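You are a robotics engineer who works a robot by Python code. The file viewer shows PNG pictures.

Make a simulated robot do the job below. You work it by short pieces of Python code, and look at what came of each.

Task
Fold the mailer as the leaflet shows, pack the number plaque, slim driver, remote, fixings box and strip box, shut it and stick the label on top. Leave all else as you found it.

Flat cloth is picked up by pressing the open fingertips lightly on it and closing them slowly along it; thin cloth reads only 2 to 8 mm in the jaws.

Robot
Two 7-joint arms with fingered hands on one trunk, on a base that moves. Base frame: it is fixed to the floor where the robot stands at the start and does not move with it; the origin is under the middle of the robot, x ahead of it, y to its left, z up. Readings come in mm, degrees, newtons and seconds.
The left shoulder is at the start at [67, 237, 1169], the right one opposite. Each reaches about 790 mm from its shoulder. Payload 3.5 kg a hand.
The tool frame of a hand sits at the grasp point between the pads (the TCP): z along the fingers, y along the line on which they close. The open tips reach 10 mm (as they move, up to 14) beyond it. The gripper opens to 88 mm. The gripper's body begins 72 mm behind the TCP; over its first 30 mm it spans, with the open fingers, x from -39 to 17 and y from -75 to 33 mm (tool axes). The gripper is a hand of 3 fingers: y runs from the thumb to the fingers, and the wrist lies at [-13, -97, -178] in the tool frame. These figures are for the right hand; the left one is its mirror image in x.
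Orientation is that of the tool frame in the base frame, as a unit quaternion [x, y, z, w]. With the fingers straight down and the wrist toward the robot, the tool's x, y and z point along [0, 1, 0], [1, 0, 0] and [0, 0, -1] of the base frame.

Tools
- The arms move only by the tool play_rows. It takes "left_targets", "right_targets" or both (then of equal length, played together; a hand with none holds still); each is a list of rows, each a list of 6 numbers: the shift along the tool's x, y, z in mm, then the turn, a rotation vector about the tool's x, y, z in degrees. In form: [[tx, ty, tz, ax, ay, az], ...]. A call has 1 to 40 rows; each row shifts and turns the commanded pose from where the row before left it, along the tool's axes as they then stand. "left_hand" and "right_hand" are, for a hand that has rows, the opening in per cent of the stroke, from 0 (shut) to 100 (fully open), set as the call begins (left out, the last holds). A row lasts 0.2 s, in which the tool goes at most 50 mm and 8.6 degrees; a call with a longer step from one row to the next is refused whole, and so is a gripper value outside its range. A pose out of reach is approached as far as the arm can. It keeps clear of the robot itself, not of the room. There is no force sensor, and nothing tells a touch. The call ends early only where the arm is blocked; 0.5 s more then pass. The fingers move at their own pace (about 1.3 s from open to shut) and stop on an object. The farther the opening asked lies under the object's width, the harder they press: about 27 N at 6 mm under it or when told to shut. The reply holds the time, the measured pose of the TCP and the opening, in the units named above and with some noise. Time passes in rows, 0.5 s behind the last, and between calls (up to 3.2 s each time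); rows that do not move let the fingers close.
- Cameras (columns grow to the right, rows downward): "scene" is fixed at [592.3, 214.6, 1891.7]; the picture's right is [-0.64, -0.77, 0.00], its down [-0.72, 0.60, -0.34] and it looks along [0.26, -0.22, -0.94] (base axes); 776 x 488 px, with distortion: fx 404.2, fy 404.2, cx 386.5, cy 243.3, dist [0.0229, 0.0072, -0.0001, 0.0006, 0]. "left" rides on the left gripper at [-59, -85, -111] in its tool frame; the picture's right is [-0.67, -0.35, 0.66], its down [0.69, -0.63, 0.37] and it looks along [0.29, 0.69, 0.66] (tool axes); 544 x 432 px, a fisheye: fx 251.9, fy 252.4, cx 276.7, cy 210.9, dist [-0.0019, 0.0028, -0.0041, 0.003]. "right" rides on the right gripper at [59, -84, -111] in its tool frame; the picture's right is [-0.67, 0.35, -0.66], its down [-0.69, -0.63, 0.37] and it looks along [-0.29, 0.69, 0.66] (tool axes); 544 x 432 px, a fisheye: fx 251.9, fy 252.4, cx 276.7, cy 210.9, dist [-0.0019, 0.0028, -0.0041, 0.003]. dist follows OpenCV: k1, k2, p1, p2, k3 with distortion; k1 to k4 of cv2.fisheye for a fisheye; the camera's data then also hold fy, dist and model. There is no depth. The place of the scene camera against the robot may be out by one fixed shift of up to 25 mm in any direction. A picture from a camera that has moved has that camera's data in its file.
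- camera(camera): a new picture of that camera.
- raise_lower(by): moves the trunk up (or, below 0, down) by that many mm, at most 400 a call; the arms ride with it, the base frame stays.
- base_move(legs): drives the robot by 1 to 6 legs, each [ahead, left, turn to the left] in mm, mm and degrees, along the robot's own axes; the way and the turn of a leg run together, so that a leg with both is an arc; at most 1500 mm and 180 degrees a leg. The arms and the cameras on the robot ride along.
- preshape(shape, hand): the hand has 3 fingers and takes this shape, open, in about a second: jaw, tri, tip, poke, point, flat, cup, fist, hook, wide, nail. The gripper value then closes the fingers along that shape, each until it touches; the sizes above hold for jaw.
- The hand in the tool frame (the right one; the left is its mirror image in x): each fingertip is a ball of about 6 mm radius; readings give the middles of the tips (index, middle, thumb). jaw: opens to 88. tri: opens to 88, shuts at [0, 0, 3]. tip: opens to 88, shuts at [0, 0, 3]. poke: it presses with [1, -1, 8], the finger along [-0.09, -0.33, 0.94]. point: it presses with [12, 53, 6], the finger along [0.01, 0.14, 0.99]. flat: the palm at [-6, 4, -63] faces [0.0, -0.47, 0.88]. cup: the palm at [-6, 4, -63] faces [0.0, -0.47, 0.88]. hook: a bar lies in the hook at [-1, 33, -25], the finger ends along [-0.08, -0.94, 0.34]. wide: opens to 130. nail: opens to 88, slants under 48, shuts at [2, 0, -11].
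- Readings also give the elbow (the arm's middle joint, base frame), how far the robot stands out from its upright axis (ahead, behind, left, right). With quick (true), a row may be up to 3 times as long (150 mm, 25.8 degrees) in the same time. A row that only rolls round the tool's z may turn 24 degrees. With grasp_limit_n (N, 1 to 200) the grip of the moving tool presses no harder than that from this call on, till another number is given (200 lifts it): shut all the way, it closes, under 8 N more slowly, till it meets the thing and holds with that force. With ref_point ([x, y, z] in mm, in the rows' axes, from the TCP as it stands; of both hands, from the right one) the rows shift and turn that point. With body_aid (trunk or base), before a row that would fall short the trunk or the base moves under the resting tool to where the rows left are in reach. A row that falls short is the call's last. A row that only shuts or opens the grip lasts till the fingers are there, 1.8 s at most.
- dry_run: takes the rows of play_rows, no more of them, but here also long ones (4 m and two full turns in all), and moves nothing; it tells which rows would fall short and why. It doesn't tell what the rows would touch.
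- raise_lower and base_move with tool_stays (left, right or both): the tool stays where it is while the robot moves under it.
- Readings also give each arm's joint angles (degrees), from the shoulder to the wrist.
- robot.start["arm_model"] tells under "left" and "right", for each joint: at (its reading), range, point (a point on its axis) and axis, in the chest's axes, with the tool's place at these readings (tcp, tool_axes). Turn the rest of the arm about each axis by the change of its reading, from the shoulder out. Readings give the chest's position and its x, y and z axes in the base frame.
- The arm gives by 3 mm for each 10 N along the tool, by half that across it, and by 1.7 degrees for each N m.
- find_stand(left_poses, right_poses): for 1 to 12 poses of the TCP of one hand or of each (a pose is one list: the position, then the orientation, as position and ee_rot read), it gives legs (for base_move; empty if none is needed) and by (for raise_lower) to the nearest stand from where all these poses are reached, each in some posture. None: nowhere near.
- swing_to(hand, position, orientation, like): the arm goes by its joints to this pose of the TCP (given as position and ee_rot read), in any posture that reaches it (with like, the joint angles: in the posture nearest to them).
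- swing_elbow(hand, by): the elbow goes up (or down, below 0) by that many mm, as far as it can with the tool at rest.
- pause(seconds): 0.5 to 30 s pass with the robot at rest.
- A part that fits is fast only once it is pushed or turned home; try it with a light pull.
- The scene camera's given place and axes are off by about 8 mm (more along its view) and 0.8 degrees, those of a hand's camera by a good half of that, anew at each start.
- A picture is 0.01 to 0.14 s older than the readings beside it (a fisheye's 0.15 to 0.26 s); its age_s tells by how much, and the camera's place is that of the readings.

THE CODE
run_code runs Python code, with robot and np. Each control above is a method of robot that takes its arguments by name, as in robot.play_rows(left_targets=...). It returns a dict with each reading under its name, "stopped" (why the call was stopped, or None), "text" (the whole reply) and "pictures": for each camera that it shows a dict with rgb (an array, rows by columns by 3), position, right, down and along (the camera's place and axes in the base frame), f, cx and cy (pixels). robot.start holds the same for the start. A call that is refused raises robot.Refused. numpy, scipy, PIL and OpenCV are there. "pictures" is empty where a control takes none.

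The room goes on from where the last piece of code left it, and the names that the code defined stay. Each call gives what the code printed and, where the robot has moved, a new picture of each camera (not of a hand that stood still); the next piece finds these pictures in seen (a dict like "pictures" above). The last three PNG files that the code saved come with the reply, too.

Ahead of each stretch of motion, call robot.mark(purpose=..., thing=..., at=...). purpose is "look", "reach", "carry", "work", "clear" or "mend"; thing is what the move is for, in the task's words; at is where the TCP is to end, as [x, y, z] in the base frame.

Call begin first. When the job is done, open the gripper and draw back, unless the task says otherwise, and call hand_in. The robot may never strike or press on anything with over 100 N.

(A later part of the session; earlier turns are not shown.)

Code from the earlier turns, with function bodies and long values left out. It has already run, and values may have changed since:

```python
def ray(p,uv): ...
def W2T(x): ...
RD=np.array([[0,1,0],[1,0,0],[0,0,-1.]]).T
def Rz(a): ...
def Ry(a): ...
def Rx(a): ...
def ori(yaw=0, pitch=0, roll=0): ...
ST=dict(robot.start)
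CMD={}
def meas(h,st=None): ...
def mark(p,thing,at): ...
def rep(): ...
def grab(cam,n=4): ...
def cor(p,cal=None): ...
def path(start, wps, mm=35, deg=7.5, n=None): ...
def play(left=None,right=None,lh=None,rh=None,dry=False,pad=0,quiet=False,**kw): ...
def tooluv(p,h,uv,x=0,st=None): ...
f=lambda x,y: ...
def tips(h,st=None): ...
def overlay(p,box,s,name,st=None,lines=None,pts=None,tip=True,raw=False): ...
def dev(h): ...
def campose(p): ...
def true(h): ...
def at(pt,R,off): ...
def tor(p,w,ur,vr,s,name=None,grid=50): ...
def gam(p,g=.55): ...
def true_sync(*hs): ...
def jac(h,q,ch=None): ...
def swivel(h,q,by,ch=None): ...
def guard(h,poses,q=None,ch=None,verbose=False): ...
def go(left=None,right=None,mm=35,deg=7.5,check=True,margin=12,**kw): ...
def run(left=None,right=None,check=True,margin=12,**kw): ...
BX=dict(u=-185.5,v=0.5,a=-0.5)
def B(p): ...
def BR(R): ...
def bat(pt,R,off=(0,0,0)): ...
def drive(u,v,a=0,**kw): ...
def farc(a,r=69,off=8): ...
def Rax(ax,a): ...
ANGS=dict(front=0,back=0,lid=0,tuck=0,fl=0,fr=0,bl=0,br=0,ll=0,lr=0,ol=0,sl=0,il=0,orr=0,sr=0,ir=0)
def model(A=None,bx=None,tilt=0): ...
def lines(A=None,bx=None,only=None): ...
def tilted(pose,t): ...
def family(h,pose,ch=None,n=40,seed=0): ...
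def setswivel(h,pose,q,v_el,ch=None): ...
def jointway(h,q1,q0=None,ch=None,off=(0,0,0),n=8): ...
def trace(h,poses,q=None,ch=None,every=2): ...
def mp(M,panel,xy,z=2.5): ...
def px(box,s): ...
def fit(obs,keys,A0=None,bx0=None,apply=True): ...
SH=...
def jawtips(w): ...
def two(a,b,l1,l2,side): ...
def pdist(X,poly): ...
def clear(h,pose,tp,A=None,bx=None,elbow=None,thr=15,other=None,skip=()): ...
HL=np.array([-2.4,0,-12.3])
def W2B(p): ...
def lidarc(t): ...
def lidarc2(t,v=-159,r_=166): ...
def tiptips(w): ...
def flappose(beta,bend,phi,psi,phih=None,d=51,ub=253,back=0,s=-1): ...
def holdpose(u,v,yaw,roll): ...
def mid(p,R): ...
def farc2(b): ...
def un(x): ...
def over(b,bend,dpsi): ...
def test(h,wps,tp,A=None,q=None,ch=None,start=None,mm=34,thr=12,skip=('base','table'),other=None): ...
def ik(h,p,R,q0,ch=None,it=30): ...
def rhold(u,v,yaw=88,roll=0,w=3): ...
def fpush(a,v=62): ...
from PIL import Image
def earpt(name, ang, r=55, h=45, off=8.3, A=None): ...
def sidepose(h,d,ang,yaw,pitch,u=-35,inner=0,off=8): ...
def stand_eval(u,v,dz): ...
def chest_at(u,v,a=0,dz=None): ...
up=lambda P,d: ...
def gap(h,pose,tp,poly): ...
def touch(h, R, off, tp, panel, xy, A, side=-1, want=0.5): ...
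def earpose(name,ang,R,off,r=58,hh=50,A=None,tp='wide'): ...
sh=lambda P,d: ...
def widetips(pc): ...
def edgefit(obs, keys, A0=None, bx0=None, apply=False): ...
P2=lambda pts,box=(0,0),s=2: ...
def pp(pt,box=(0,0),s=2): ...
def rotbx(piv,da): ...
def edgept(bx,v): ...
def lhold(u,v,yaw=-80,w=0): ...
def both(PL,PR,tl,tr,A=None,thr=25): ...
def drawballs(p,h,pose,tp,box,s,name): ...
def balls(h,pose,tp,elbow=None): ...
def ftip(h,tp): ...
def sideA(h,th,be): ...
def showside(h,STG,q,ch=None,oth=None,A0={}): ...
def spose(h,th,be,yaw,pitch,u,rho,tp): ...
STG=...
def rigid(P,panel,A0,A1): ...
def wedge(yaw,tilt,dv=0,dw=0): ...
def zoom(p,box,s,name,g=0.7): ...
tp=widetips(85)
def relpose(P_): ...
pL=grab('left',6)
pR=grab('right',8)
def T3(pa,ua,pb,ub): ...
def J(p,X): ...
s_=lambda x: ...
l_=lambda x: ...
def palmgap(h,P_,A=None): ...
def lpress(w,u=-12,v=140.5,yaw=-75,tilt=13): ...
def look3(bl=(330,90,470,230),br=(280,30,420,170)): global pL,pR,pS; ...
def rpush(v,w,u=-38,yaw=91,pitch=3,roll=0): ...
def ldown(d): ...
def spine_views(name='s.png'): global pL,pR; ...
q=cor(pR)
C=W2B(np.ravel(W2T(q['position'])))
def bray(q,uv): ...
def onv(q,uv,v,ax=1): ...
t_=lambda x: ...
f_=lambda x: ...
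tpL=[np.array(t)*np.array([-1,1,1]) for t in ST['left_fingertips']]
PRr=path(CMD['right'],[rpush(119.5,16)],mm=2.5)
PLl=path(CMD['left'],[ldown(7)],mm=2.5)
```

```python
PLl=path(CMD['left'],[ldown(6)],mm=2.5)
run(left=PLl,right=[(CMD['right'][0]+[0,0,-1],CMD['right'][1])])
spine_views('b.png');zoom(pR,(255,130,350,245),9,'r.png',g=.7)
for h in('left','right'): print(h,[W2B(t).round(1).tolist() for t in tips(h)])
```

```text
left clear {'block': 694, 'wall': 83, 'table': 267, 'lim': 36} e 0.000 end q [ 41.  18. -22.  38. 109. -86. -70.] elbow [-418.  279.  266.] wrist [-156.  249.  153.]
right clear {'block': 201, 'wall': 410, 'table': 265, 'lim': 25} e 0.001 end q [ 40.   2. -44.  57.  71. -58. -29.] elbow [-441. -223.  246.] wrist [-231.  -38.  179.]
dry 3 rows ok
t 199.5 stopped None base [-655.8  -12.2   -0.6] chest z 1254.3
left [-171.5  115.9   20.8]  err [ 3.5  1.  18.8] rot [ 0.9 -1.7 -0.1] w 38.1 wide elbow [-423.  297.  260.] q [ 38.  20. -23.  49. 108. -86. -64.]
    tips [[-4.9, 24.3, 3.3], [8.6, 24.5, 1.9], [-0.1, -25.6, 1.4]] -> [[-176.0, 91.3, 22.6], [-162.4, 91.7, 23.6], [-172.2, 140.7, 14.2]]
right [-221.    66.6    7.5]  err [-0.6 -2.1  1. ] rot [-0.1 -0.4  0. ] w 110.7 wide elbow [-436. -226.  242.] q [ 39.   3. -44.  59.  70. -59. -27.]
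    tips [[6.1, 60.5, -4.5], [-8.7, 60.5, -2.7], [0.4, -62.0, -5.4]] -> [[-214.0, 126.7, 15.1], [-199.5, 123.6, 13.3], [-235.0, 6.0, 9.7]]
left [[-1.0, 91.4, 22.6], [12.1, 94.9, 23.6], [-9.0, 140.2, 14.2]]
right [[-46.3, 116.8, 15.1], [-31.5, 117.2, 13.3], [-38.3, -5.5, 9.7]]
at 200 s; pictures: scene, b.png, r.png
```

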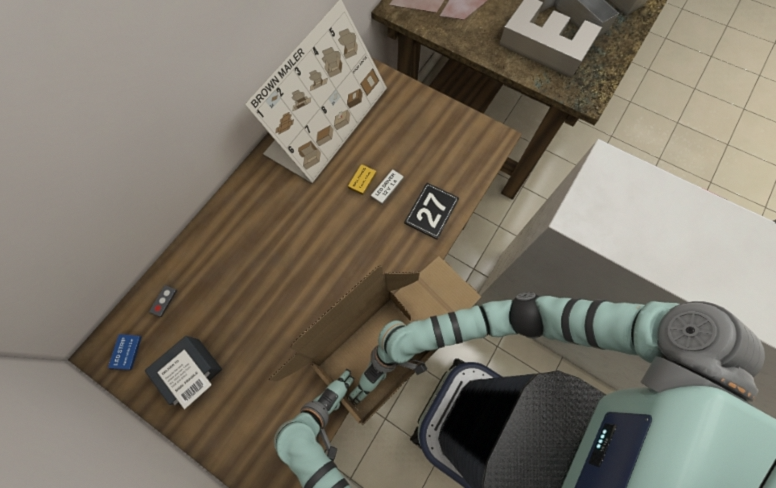

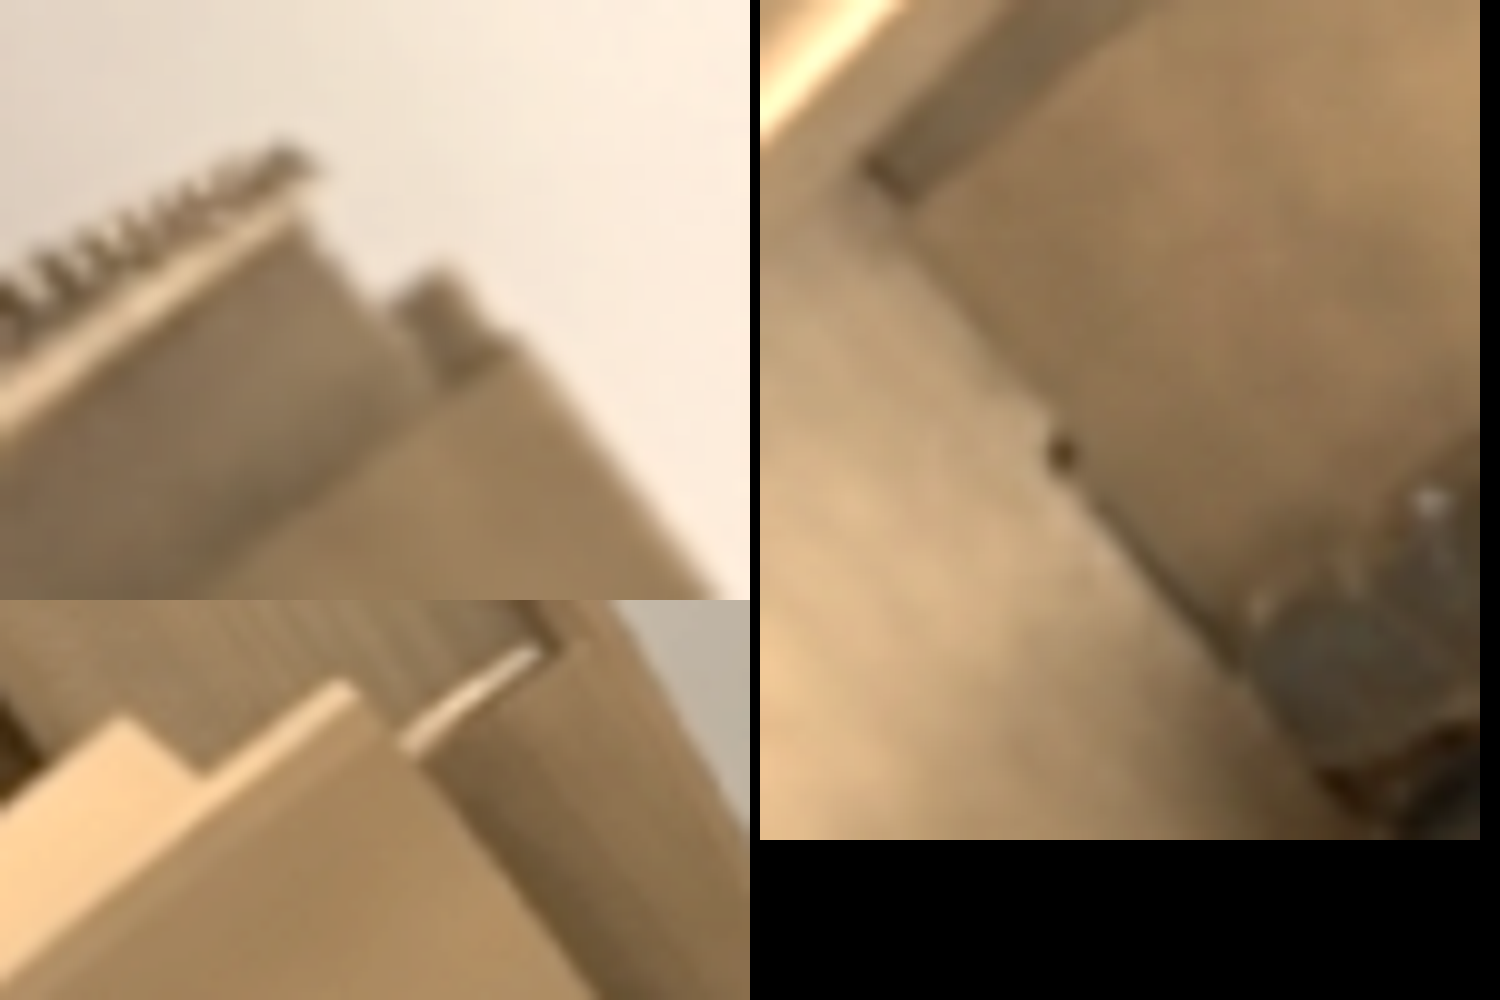

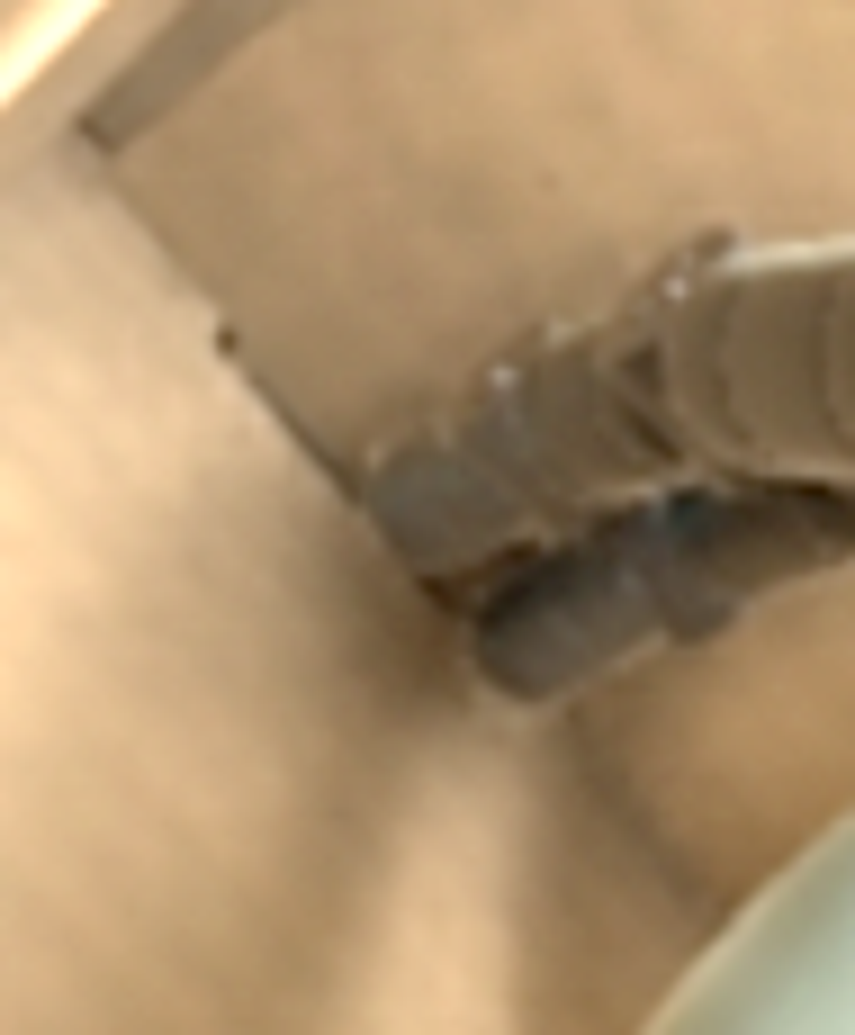

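```python
PRr=path(CMD['right'],[rpush(110,17)],mm=5);PLl=path(CMD['left'],[lpress(27,v=143)],mm=7)
mark('clear','left side wall of the mailer',PLl[-1][0])
run(left=[CMD['left']]*2+PLl,right=PRr)
spine_views('b.png');Image.fromarray(pL['rgb']).resize((1088,864),Image.LANCZOS).save('l.png');zoom(pR,(235,35,385,245),5,'r.png',g=.7)
for h in('left','right'): print(h,[W2B(t).round(1).tolist() for t in tips(h)])
```

```text
left clear {'block': 692, 'wall': 66, 'table': 268, 'lim': 34} e 0.001 end q [ 39.  21. -23.  48. 111. -89. -61.] elbow [-427.  299.  267.] wrist [-155.  254.  187.]
right clear {'block': 193, 'wall': 415, 'table': 267, 'lim': 26} e 0.001 end q [ 39.   4. -44.  59.  72. -59. -29.] elbow [-445. -231.  244.] wrist [-233.  -47.  181.]
dry 7 rows ok
t 202.1 stopped None base [-655.8  -12.2   -0.6] chest z 1252.9
left [-173.3  121.4   36.7]  err [0.3 0.6 1.4] rot [-0.2  0.3 -0.1] w 36.8 wide elbow [-427.  308.  260.] q [ 37.  23. -23.  54. 111. -89. -58.]
    tips [[-4.9, 24.3, 3.3], [8.6, 24.5, 1.9], [0.0, -24.1, 2.0]] -> [[-177.7, 96.9, 39.1], [-164.1, 97.2, 39.7], [-174.1, 144.5, 29.4]]
right [-221.2   59.6    8.3]  err [ 1.5  0.1 -0.2] rot [-0.2 -0.1  0. ] w 111.7 wide elbow [-444. -241.  238.] q [ 38.   5. -45.  63.  70. -60. -26.]
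    tips [[6.1, 60.5, -4.5], [-8.5, 62.3, -3.4], [0.3, -61.4, -4.3]] -> [[-214.1, 119.7, 15.8], [-199.4, 118.3, 14.8], [-234.9, -0.4, 9.5]]
left [[-4.0, 96.4, 39.1], [9.1, 99.9, 39.7], [-11.7, 143.4, 29.4]]
right [[-44.8, 110.0, 15.8], [-30.2, 112.1, 14.8], [-36.7, -11.6, 9.5]]
at 202 s; pictures: scene, right, left, b.png, l.png, r.png
```

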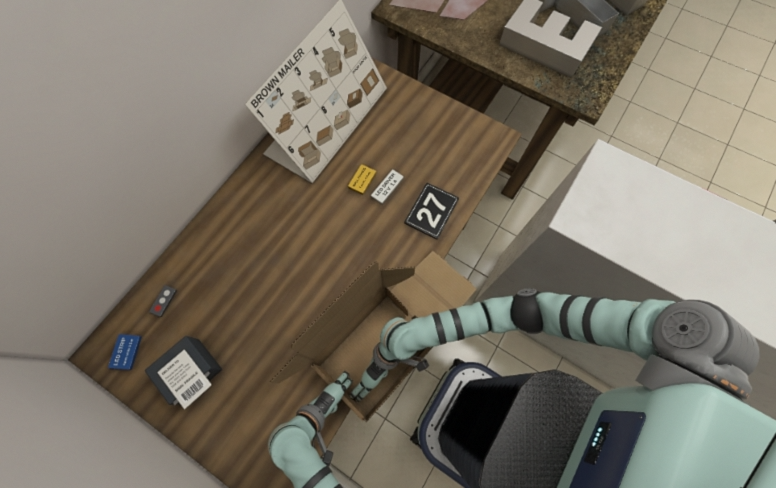

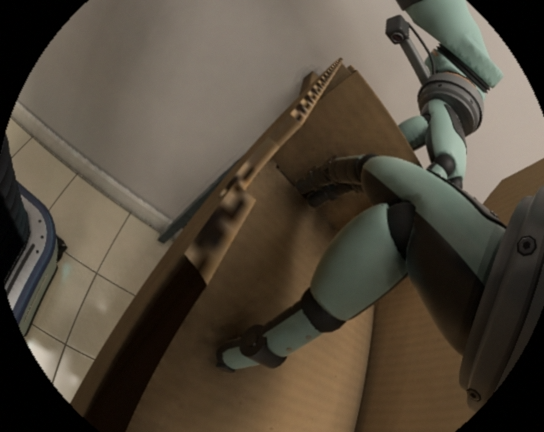

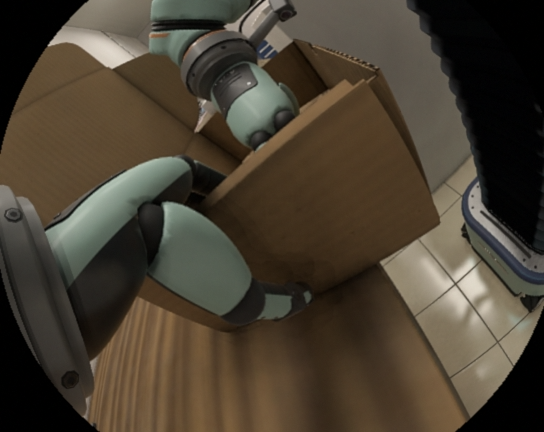

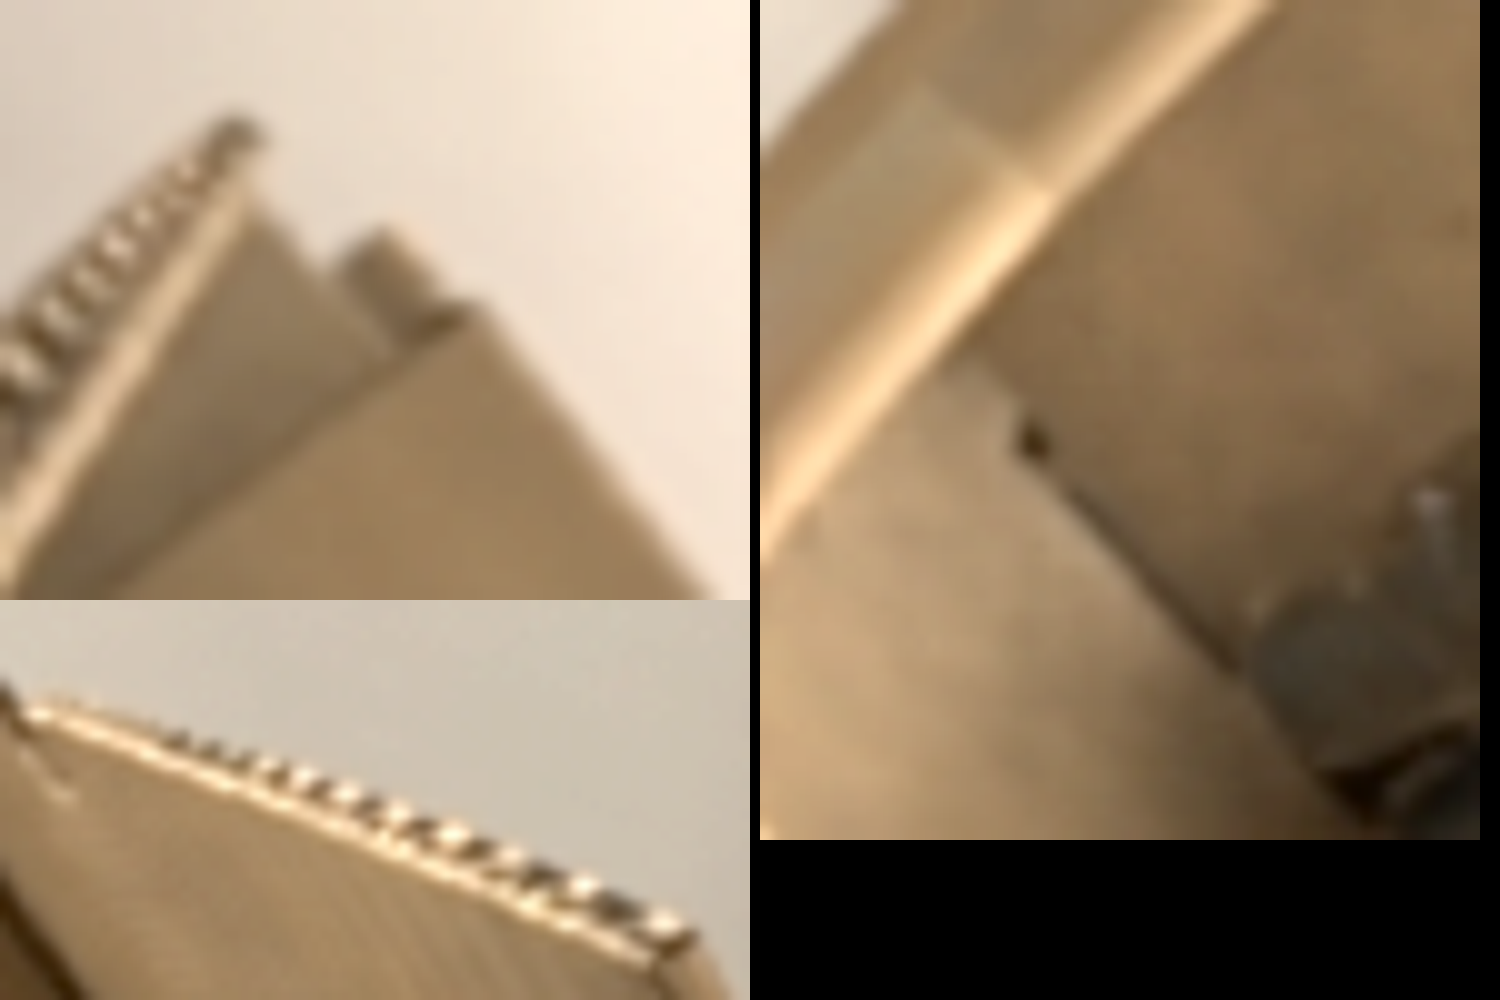

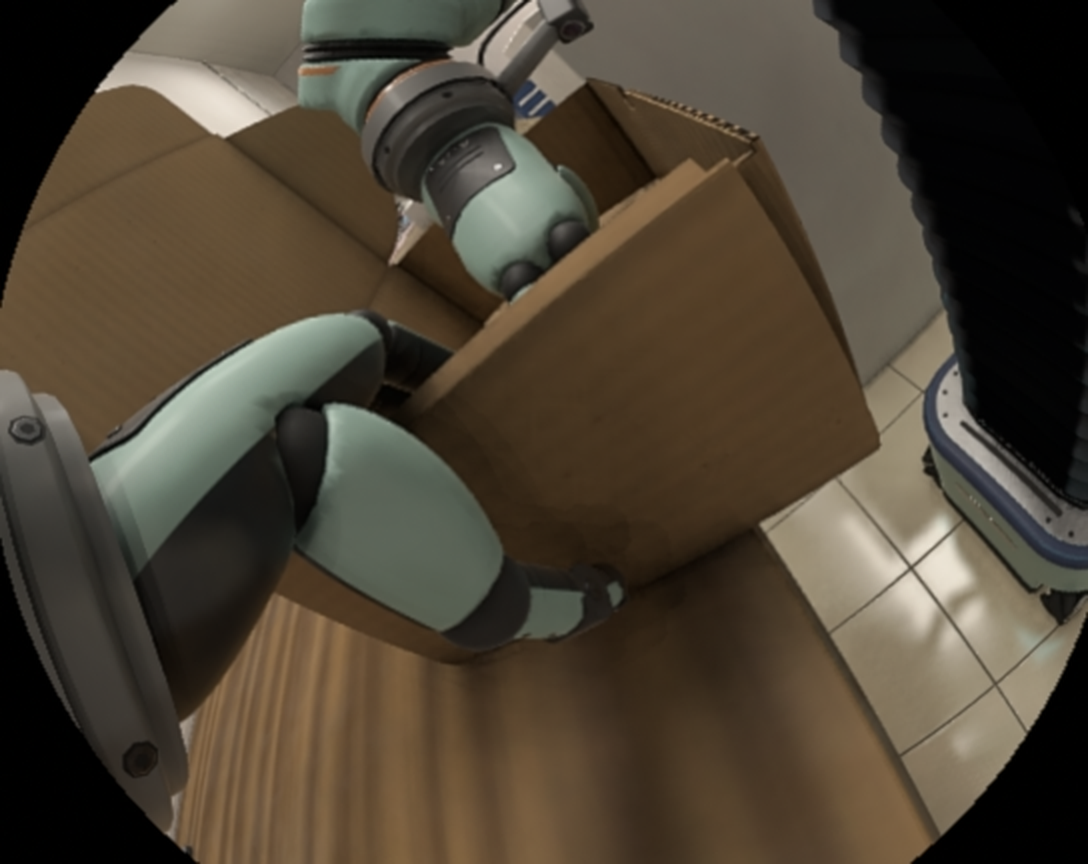

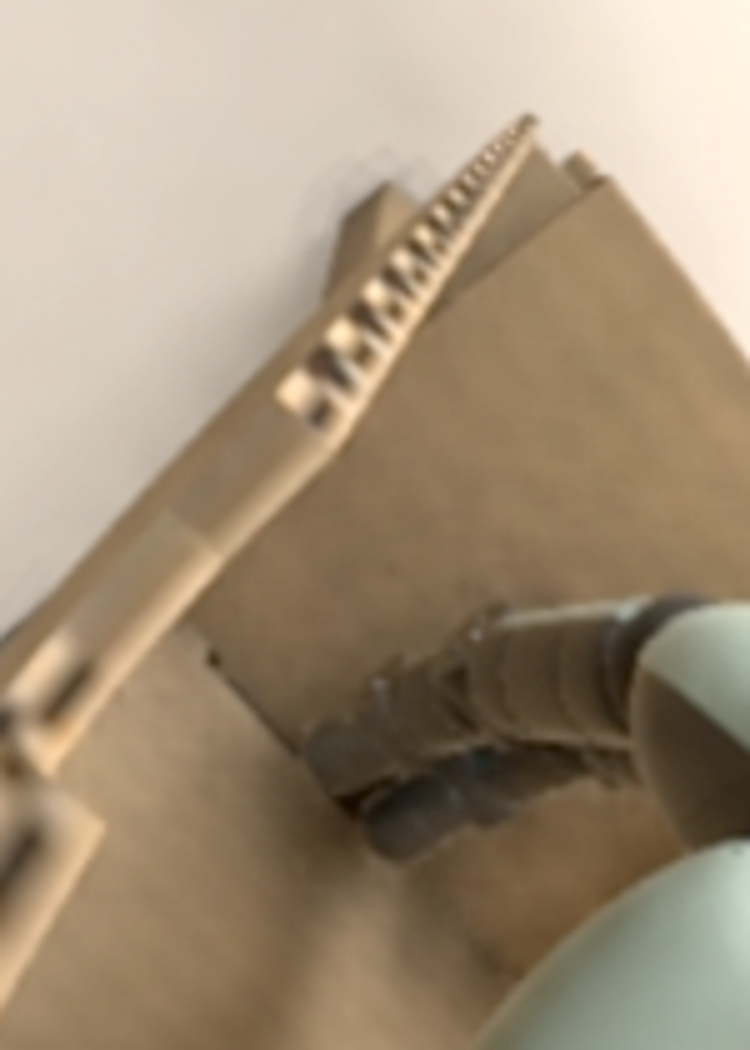

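```python
ANGS.update(ol=89,sl=82,il=98,back=85,lid=3,front=85)
s_=lambda x:pp(x,(0,0),1)
pS=grab('scene',8);zoom(pS,(260,230,490,440),4.5,'s.png')
BXn=dict(BX);BX.update(u=-176,v=-4,a=-1.5)
for st in STG[:7]:
    P_=spose('right',*st);print(st[:6],P_[0].round(),[ (P_[0]+P_[1]@np.array(t)).round().tolist() for t in (SH['wide'] if st[6]=='wide' else st[6])])
BX.update(BXn)
```

```text
(0, 0, -14, 4, -55, -16) [-303. -187.  -74.] [[-235.0, -201.0, -57.0], [-238.0, -214.0, -59.0], [-371.0, -168.0, -67.0]]
(18, 0, -13, 4, -56, -30) [-304. -190.  -56.] [[-236.0, -203.0, -38.0], [-239.0, -217.0, -40.0], [-373.0, -172.0, -48.0]]
(38, 0, -12, 4, -56, -42) [-304. -190.  -33.] [[-236.0, -201.0, -16.0], [-239.0, -215.0, -18.0], [-373.0, -173.0, -26.0]]
(60, 0, -10, 4, -56, -44) [-305. -183.   -1.] [[-236.0, -192.0, 16.0], [-238.0, -206.0, 15.0], [-374.0, -169.0, 7.0]]
(78, 4, -4, 5, -50, -18) [-299. -171.   46.] [[-230.0, -173.0, 65.0], [-231.0, -187.0, 63.0], [-370.0, -164.0, 52.0]]
(87, 10, 12, 8, -12, 24) [-259. -163.   94.] [[-193.0, -146.0, 116.0], [-190.0, -160.0, 114.0], [-330.0, -176.0, 96.0]]
(92, 30, 28, 12, -6, 52) [-217. -132.  136.] [[-188.0, -112.0, 141.0], [-182.0, -124.0, 141.0], [-248.0, -147.0, 126.0]]
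at 202 s; pictures: s.png
```

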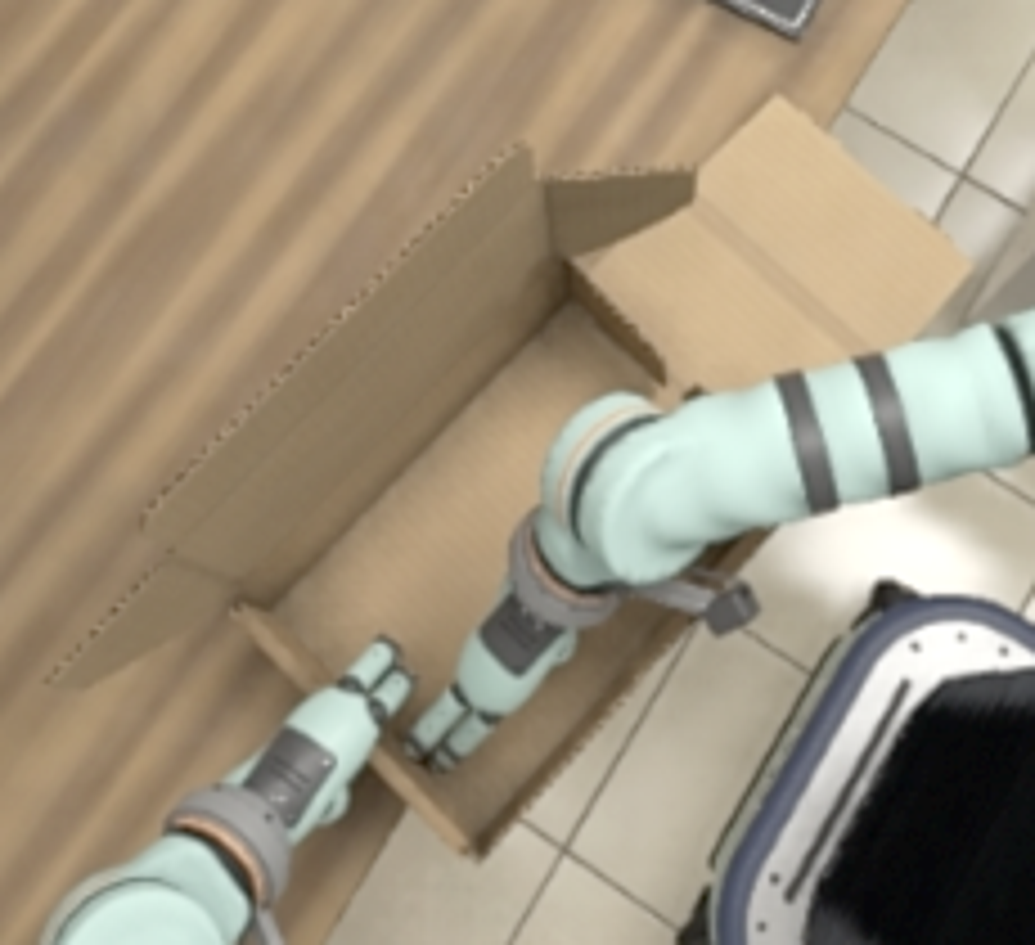

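```python
s_=lambda x:pp(x,(260,230),4.5);l_=lambda x:pp(x,(0,0),2)
obs=[(pS,'ir',(81,-314),s_((779,95))),(pS,'ir',(-81,-314),s_((972,265))),(pS,'lid',(343.5,122),s_((172,548))),(pS,'lid',(343.5,-122),s_((541,181))),(pS,'back',(174.5,-129.5),s_((566,259))),(pS,'base',(86.5,-129.5),s_((570,300))),(pS,'il',(81,314),s_((272,610))),(pS,'front',(-174,129.5),s_((478,858))),(pS,'lr',(310,-200.5),s_((695,166))),
(pL,'ol',(-87,133),l_((880,445))),(pL,'ol',(-87,221),l_((726,158))),(pL,'ol',(87,133),l_((458,663))),(pL,'front',(-174,-129.5),l_((590,79))),(pL,'back',(174.5,-129.5),l_((390,263)))]
A_,b_=fit(obs,['u','v','a','ol','front','back','lid','lr'],apply=True)
BXn=dict(BX);BXt=dict(u=-176,v=-4,a=-1.5,t=0)
def lhold2(u,v,yaw=-84,w=0,lean=0): return bat([u,v,w],Ry(lean)@Rz(yaw)@Ry(-0.6)@RD,HL)
BX.update(BXt)
for u,v,yaw,lean in[(22,30,-84,0),(22,30,-84,10),(22,30,-84,14),(22,30,-84,18),(30,28,-88,12),(30,28,-88,16)]:
    P_=lhold2(u,v,yaw,0,lean);q,e,el,wr=ik('left',*P_,np.array(ST['left_joint angles']),None,80)
    for lid in np.arange(5,-40,-1.):
        c=clear('left',P_,'wide',dict(lid=lid,back=83),elbow=el,thr=14,skip=('base','table'))
        if min([v_ for k,v_ in c.items() if k.split('/')[1] in('lid','ll','tuck')]+[9])>=-5: break
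    M=model(dict(lid=lid,back=83));print(u,v,yaw,lean,'lid',lid,c,q.round(),el.round(),'flap tip u',[W2B(mp(M,'lr',xy))[[0,2]].round().tolist() for xy in[(190,-157),(208,-174),(250,-200.5)]])
BX.update(BXn)
```

```text
{'u': -192.4, 'v': 0.5, 'a': -11.2, 'ol': 89.7, 'front': 84.3, 'back': 84.1, 'lid': 4.9, 'lr': 34.1} res [-0.2  0.1  0.8  0.6 -1.7  2.2  0.2 -0.5 -1.1 -1.1  0.4 -0.9  0.   1.8 -0.4  1.3  0.2 -0.1  0.2 -0.9 -0.2  0.2 -3.7  0.1 -1.4 -1.7  0.5 -0.4]
22 30 -84 0 lid 5.0 {'wrist/lid': 11, 'cam/fl': 4, 'flange/bl': 6, 'wrist/ll': 11, 'cam/ol': 7, 'flange/ol': 10, 'cam/il': 2, 'wrist/il': 13, 'flange/il': 6} [ 48.   7. -30.  34.  89. -69. -61.] [-395.  213.  278.] flap tip u [[77.0, 105.0], [68.0, 123.0], [55.0, 166.0]]
22 30 -84 10 lid -6.0 {'flange/back': 12, 'wrist/lid': -5, 'flange/lid': 5, 'forearm/lid': 9, 'wrist/bl': 12, 'flange/bl': 3, 'wrist/ll': -5, 'flange/ll': 9, 'forearm/ll': 9, 'wrist/ol': 11, 'flange/ol': 8, 'cam/il': 11, 'wrist/il': 10, 'flange/il': 3} [ 54.   3. -25.  20.  91. -78. -59.] [-362.  160.  335.] flap tip u [[81.0, 109.0], [76.0, 128.0], [71.0, 172.0]]
22 30 -84 14 lid -17.0 {'flange/back': 4, 'wrist/lid': -5, 'flange/lid': 1, 'forearm/lid': 9, 'wrist/bl': 10, 'flange/bl': 2, 'wrist/ll': -5, 'flange/ll': 6, 'forearm/ll': 9, 'wrist/ol': 8, 'flange/ol': 6, 'wrist/il': 7, 'flange/il': 2} [ 54.   3. -24.  20.  91. -82. -55.] [-361.  160.  336.] flap tip u [[85.0, 111.0], [83.0, 132.0], [87.0, 176.0]]
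22 30 -84 18 lid -31.0 {'wrist/back': 8, 'flange/back': -4, 'wrist/lid': -5, 'flange/lid': -5, 'forearm/lid': 9, 'wrist/bl': 7, 'flange/bl': 1, 'wrist/ll': -5, 'flange/ll': 3, 'forearm/ll': 9, 'wrist/ol': 5, 'flange/ol': 4, 'wrist/il': 4, 'flange/il': -1} [ 54.   3. -23.  20.  91. -87. -51.] [-360.  161.  337.] flap tip u [[91.0, 114.0], [94.0, 134.0], [108.0, 176.0]]
30 28 -88 12 lid -27.0 {'wrist/back': 12, 'flange/back': -1, 'wrist/lid': -5, 'flange/lid': -3, 'forearm/lid': 9, 'wrist/bl': 10, 'flange/bl': 5, 'wrist/ll': -5, 'flange/ll': 5, 'forearm/ll': 9, 'cam/ol': 14, 'wrist/ol': 8, 'flange/ol': 8, 'cam/il': 11, 'wrist/il': 7, 'flange/il': 4} [ 55.   3. -23.  20.  91. -84. -59.] [-360.  159.  338.] flap tip u [[89.0, 113.0], [91.0, 133.0], [102.0, 177.0]]
30 28 -88 16 lid -39.0 {'wrist/back': 6, 'palm/back': 8, 'flange/back': -8, 'wrist/lid': -7, 'palm/lid': 8, 'flange/lid': -10, 'forearm/lid': 7, 'wrist/bl': 7, 'flange/bl': 4, 'wrist/ll': -7, 'flange/ll': 0, 'forearm/ll': 7, 'wrist/ol': 5, 'flange/ol': 6, 'cam/il': 13, 'wrist/il': 4, 'flange/il': 2} [ 55.   3. -22.  20.  90. -88. -55.] [-359.  160.  339.] flap tip u [[94.0, 114.0], [100.0, 134.0], [120.0, 174.0]]
at 202 s; pictures: none, as the robot has not moved
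```

```python
BX.update(BXt)
W28=widetips(28)
STG2=[(0,0,-14,4,-55,-16,'wide'),(18,0,-13,4,-56,-30,'wide'),(38,0,-12,4,-56,-42,'wide'),(60,0,-10,4,-56,-44,'wide'),(78,4,-4,5,-50,-18,'wide'),(87,10,12,8,-12,24,'wide')]
for bu,bv in((-610,0),(-595,10)):
    ch=chest_at(bu,bv,0)
    P_=lhold2(24,30,-84,0,15);ql=np.array(ST['left_joint angles'])
    for p_ in path(CMD['left'],[P_]): ql,e,el,wr=ik('left',*p_,ql,ch,60)
    print(bu,'left',ql.round(),el.round(),wr.round(),round(e,3))
    qr=np.array(ST['right_joint angles'])
    w0=spose('right',*STG2[0]);pre=(w0[0]+[-35,0,75],w0[1])
    for p_ in path(CMD['right'],[(CMD['right'][0]+[0,-30,100],CMD['right'][1]),pre]): qr,e,el_,wr=ik('right',*p_,qr,ch,60)
    showside('right',STG2,qr,ch,oth=balls('left',P_,'wide',el),A0=dict(lid=-20))
BX.update(BXn)
```

```text
-610 left [ 51.   4. -33.  26.  98. -80. -52.] [-343.  206.  289.] [-102.  124.  158.] 0.0
(0, 0) [ -55. -205.  -58.] [-191. -169.  -67.] {'index/orr': 1, 'middle/orr': 0} [-16.   8. -25.  99. -16. -56.  66.] [-667. -268.  182.] [-411. -170.   97.] 0.0
(18, 0) [ -56. -207.  -39.] [-192. -173.  -48.] {'index/orr': 0, 'middle/orr': 5} [-17.   9. -25. 103. -13. -59.  64.] [-673. -274.  184.] [-413. -175.  115.] 0.0
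(38, 0) [ -56. -206.  -17.] [-193. -174.  -26.] {'index/orr': 0} [-18.  10. -24. 109.  -9. -63.  61.] [-678. -277.  186.] [-413. -177.  137.] 0.0
(60, 0) [ -56. -197.   15.] [-194. -170.    7.] {'index/orr': 0} [-19.  10. -25. 116.  -5. -69.  58.] [-682. -277.  187.] [-414. -174.  170.] 0.0
(78, 4) [ -50. -177.   64.] [-190. -165.   52.] {'index/ir': 0} [-18.  11. -25. 124.   3. -76.  53.] [-676. -283.  186.] [-412. -173.  215.] 0.0
(87, 10) [ -12. -149.  115.] [-149. -176.   96.] {'index/ir': 0} [ -8.  19. -23. 128.  22. -79.  42.] [-622. -328.  186.] [-376. -197.  256.] 0.0
-595 left [ 46.   6. -35.  37.  96. -81. -45.] [-343.  231.  270.] [-102.  124.  158.] 0.001
(0, 0) [ -55. -205.  -58.] [-191. -169.  -67.] {'index/orr': 1, 'middle/orr': 0} [-20.   8. -23. 101. -17. -54.  64.] [-669. -258.  186.] [-411. -170.   97.] 0.0
(18, 0) [ -56. -207.  -39.] [-192. -173.  -48.] {'index/orr': 0, 'middle/orr': 5} [-21.   9. -23. 105. -13. -57.  62.] [-676. -265.  189.] [-413. -175.  115.] 0.0
(38, 0) [ -56. -206.  -17.] [-193. -174.  -26.] {'index/orr': 0} [-21.  10. -23. 111.  -9. -61.  59.] [-680. -268.  191.] [-413. -177.  137.] 0.0
(60, 0) [ -56. -197.   15.] [-194. -170.    7.] {'index/orr': 0} [-22.  10. -24. 118.  -5. -67.  56.] [-684. -269.  193.] [-414. -174.  170.] 0.0
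(78, 4) [ -50. -177.   64.] [-190. -165.   52.] {'index/ir': 0} [-21.  12. -25. 126.   3. -74.  51.] [-679. -277.  192.] [-412. -173.  215.] 0.0
(87, 10) [ -12. -149.  115.] [-149. -176.   96.] {'index/ir': 0} [-11.  20. -22. 130.  23. -78.  41.] [-625. -325.  190.] [-376. -197.  256.] 0.0
at 202 s; pictures: none, as the robot has not moved
```

```python
BX.update(BXt);w0=spose('right',*STG2[0]);BX.update(BXn)
pre=(w0[0]+[-22,0,112],w0[1])
cl=CMD['left'];cr=CMD['right']
l1=(cl[0]+[0,6,40],cl[1]);l2=bat([0,118,118],Rx(-6)@ori(-78,0));l3=lhold2(22,34,-80,112)
r1=(cr[0]+[4,-14,60],cr[1]);r2=(cr[0]+[-4,-50,108],BR(ori(80,3)));r3=(np.array([-280,-130,108.]),ori(35,4))
PLl=path(cl,[l1,l2,l3],mm=22);PRr=path(cr,[r1,r2,r3,pre],mm=34)
test('left',[l1,l2,l3],'wide',thr=12,mm=10);test('right',[r1,r2,r3,pre],'wide',thr=14,mm=10)
print(len(PLl),len(PRr));both(PLl,PRr,'wide','wide');play(left=PLl,right=PRr,dry=True)
```

```text
18 rows {'palm/ol': 11, 'palm/il': 11}
left clear {'block': 691, 'wall': 28, 'table': 266, 'lim': 41} e 0.001 end q [ 46.  19. -34.  66.  97. -87. -36.] elbow [-395.  273.  283.] wrist [-147.  128.  277.]
38 rows {'index/fl': 0, 'middle/fl': 0, 'index/ol': 5, 'middle/ol': 5, 'index/il': -1, 'middle/il': 0}
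right clear {'block': 39, 'wall': 422, 'table': 260, 'lim': 21} e 0.001 end q [-12.  10. -27. 119.  -0. -84.  66.] elbow [-693. -289.  178.] wrist [-433. -170.  209.]
8 15
hands (3, 2, 'index', 'middle')
dry 15 rows ok
at 202 s; pictures: scene
```

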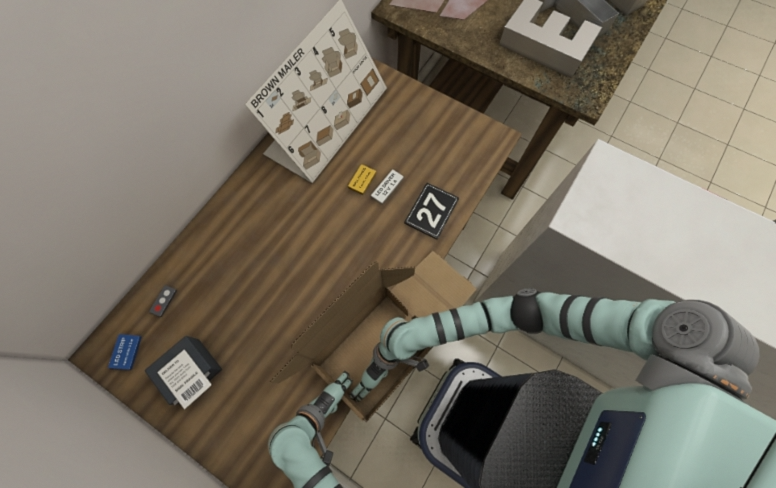

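```python
r3=(np.array([-262,-30,110.]),ori(38,4));r4=(np.array([-305,-105,100.]),ori(2,4))
r2=(cr[0]+[-4,-40,106],BR(ori(78,3)))
PRr=path(cr,[r1,r2,r3,r4,pre],mm=34);PLl=[cl]*2+path(cl,[l1,l2,l3],mm=18)
test('right',[r1,r2,r3,r4,pre],tp,thr=14,mm=10);both(PLl,PRr,'wide',tp)
mark('reach','base and right side panel of the mailer',pre[0])
run(left=PLl,right=PRr,lh=100)
pS=grab('scene',6);zoom(pS,(260,230,490,440),4.5,'s.png')
```

```text
37 rows {'index/fl': 9, 'middle/fl': 7, 'middle/ol': 13, 'index/il': 9, 'middle/il': 7, 'middle/fr': 11, 'index/fr': 4}
right clear {'block': 92, 'wall': 422, 'table': 260, 'lim': 20} e 0.001 end q [ -9.  15. -31. 119.   3. -87.  74.] elbow [-678. -317.  181.] wrist [-433. -170.  209.]
hands (3, 1, 'index', 'middle')
left clear {'block': 691, 'wall': 28, 'table': 266, 'lim': 41} e 0.000 end q [ 46.  19. -34.  66.  97. -87. -36.] elbow [-395.  273.  283.] wrist [-147.  128.  276.]
right clear {'block': 89, 'wall': 427, 'table': 260, 'lim': 20} e 0.000 end q [ -8.  16. -31. 119.   3. -88.  75.] elbow [-676. -321.  181.] wrist [-433. -170.  209.]
dry 16 rows ok
t 205.9 stopped None base [-655.8  -12.2   -0.6] chest z 1253.8
left [-161.4   29.6  101.3]  err [0.4 0.2 1.6] rot [-0.3  0.   0.1] w 129.6 wide elbow [-396.  275.  281.] q [ 46.  19. -34.  67.  97. -87. -35.]
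    tips [[-5.6, 70.6, -11.5], [9.1, 71.1, -10.8], [0.0, -70.5, -12.8]] -> [[-168.4, -40.7, 113.9], [-153.7, -41.5, 113.2], [-160.0, 100.3, 112.9]]
right [-323.8 -188.5   38.3]  err [ 0.9 -1.9  0.3] rot [ 0.  -0.2  0.2] w 111.7 wide elbow [-676. -326.  183.] q [ -9.  16. -32. 119.   3. -87.  76.]
    tips [[6.1, 60.5, -4.5], [-9.2, 60.6, -3.9], [0.7, -62.0, -5.5]] -> [[-264.4, -198.5, 47.2], [-268.3, -213.2, 46.6], [-383.7, -171.4, 39.2]]
at 206 s; pictures: scene, right, left, s.png
```

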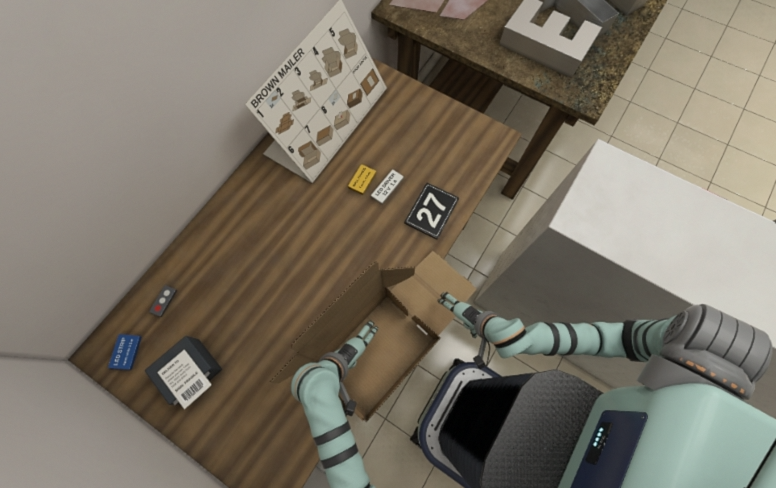

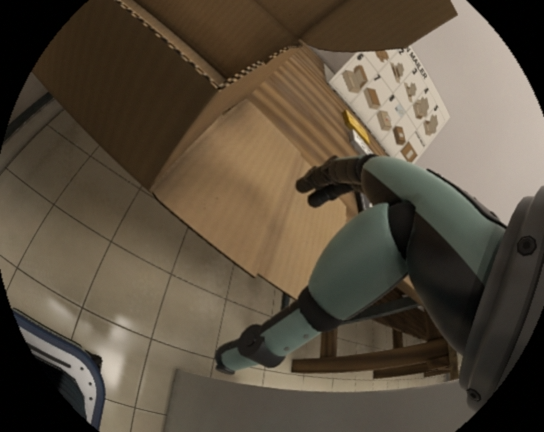

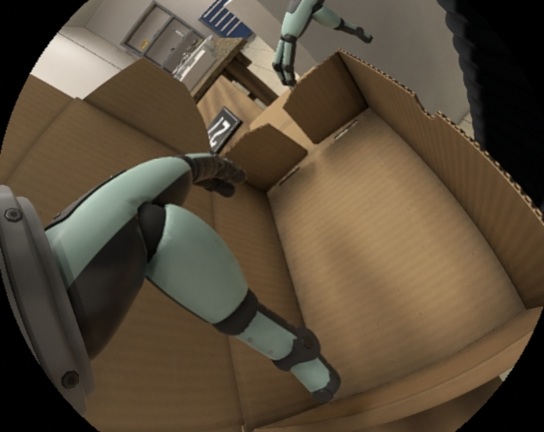

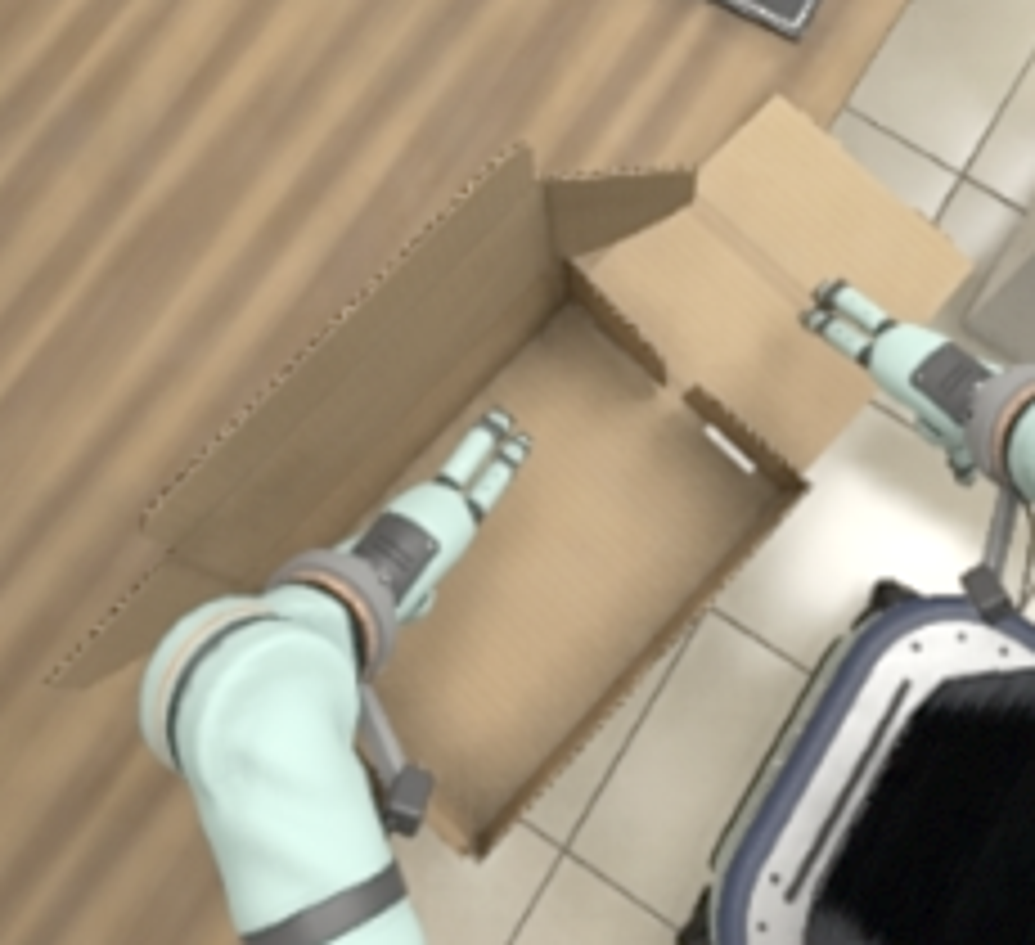

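```python
mark('reach','base of the mailer',CMD['left'][0])
drive(-604,-6,-0.6,tool_stays='both')
print(CMD['left'][0],CMD['right'][0])
```

```text
[-161.76986651   29.36264503   99.70067442] [-324.7102117  -186.59540922   37.95993843]
at 208 s; pictures: scene
```

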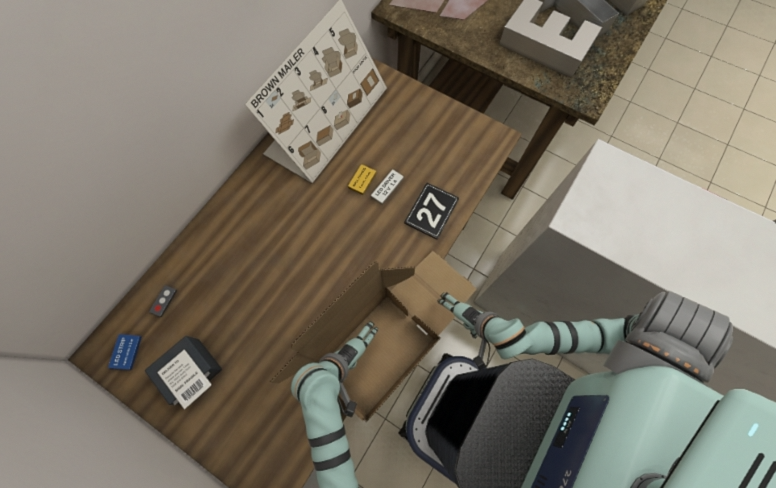

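```python
true_sync(); rep()
h1=lhold2(22,30,-80,40);h2=lhold2(22,30,-80,3.5)
test('left',[h1,h2],'wide',thr=12,mm=10)
BX.update(BXt);h3=lhold2(22,30,-79,3.5);h4=lhold2(22,30,-79,1,8);h5=lhold2(22,30,-79,0.5,17)
for lid in(-15,-20,-25,-30): print(lid,clear('left',h5,'wide',dict(lid=lid,back=83),thr=6,skip=('base','table')))
BX.update(BXn)
PLl=path(CMD['left'],[h1,h2+(14,)],mm=32)+[h2]+path(h2,[h3],mm=8,deg=3)+path(h3,[h4,h5],deg=4)
guard('left',PLl);play(left=PLl,dry=True)
```

```text
t 207.8 stopped None base [-608.    -4.4   -0.8] chest z 1253.4
left [-161.5   30.3  102.4]  err [-0.3  0.3  0.5] rot [0. 0. 0.] w 129.6 wide elbow [-376.  306.  262.] q [ 38.  22. -36.  83.  94. -88. -26.]
    tips [[-5.6, 70.6, -11.5], [9.1, 71.1, -10.8], [0.0, -70.5, -12.8]] -> [[-168.5, -40.0, 115.0], [-153.8, -40.8, 114.3], [-160.1, 100.9, 114.0]]
right [-324.4 -187.8   38.8]  err [ 0.8 -0.9  0.7] rot [0. 0. 0.] w 111.7 wide elbow [-673. -332.  193.] q [-17.  20. -35. 126.  -2. -86.  78.]
    tips [[6.1, 60.5, -4.5], [-9.2, 60.6, -3.9], [0.7, -62.0, -5.5]] -> [[-265.0, -197.7, 47.7], [-268.9, -212.5, 47.1], [-384.3, -170.7, 39.7]]
12 rows {'thumb/bl': 12, 'cam/fl': 11, 'flange/bl': 10, 'cam/il': 8, 'flange/il': 9}
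left clear {'block': 674, 'wall': 64, 'table': 228, 'lim': 35} e 0.001 end q [ 36.  13. -36.  60.  87. -75. -49.] elbow [-390.  262.  239.] wrist [-148.  124.  168.]
-15 {'flange/back': 3, 'wrist/lid': -7, 'flange/lid': -1, 'flange/bl': 2, 'wrist/ll': -7, 'flange/ll': 5, 'flange/ol': 6, 'flange/il': 1}
-20 {'flange/back': 3, 'wrist/lid': -2, 'flange/lid': 1, 'flange/bl': 2, 'wrist/ll': -2, 'flange/ol': 6, 'flange/il': 1}
-25 {'flange/back': 3, 'wrist/lid': 2, 'flange/lid': 2, 'flange/bl': 2, 'wrist/ll': 2, 'flange/ol': 6, 'flange/il': 1}
-30 {'flange/back': 3, 'wrist/lid': 5, 'flange/lid': 3, 'flange/bl': 2, 'wrist/ll': 5, 'flange/ol': 6, 'flange/il': 1}
left clear {'block': 640, 'wall': 71, 'table': 227, 'lim': 29} e 0.001 end q [ 46.   7. -32.  37.  94. -81. -41.] elbow [-352.  221.  271.] wrist [-106.  124.  159.]
dry 15 rows ok
at 208 s; pictures: scene
```

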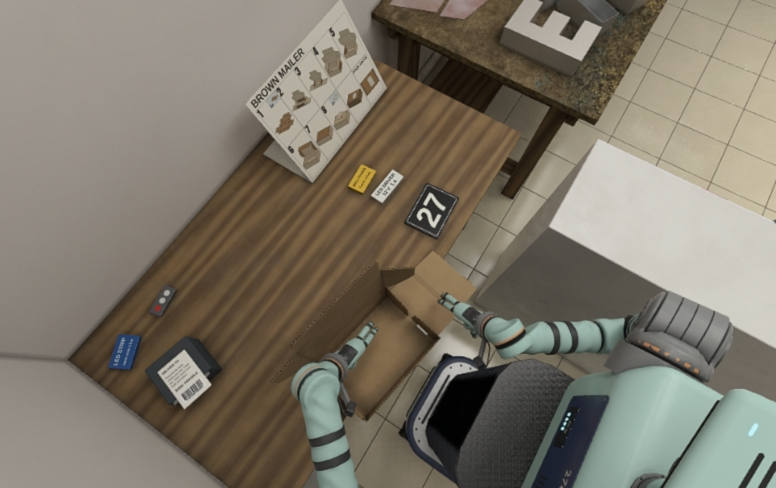

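```python
mark('work','base and lid of the mailer, held for the right side wall',h5[0])
run(left=PLl)
pS=grab('scene',6);pL=grab('left',6);pR=grab('right',6)
zoom(pS,(260,210,490,440),4.5,'s.png')
Image.fromarray(pL['rgb']).resize((1088,864),Image.LANCZOS).save('l.png')
Image.fromarray(pR['rgb']).resize((1088,864),Image.LANCZOS).save('r.png')
```

```text
left clear {'block': 640, 'wall': 71, 'table': 227, 'lim': 29} e 0.001 end q [ 46.   7. -32.  37.  94. -81. -41.] elbow [-352.  221.  271.] wrist [-106.  124.  159.]
dry 15 rows ok
t 211.2 stopped None base [-608.1   -4.5   -0.8] chest z 1254.6
left [-154.3   26.3   -2.3]  err [0.2 0.6 9.6] rot [-3.2 -1.4 -0.1] w 129.7 wide elbow [-357.  230.  260.] q [ 44.   9. -32.  42.  96. -82. -41.]
    tips [[-4.4, 69.5, -12.4], [7.0, 73.5, -14.4], [-2.3, -70.8, -13.6]] -> [[-144.2, -42.2, 11.8], [-132.1, -44.4, 10.6], [-164.1, 96.7, 10.4]]
right [-325.3 -186.1   39.3]  err [-0.   0.8  1.2] rot [-0.1 -0.2 -0.1] w 111.7 wide elbow [-673. -332.  193.] q [-17.  20. -35. 126.  -2. -86.  78.]
    tips [[6.1, 60.5, -4.5], [-9.2, 60.6, -3.9], [0.7, -62.0, -5.5]] -> [[-265.8, -196.2, 48.5], [-269.8, -210.9, 47.9], [-385.1, -169.0, 39.9]]
at 211 s; pictures: scene, left, s.png, l.png, r.png
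```

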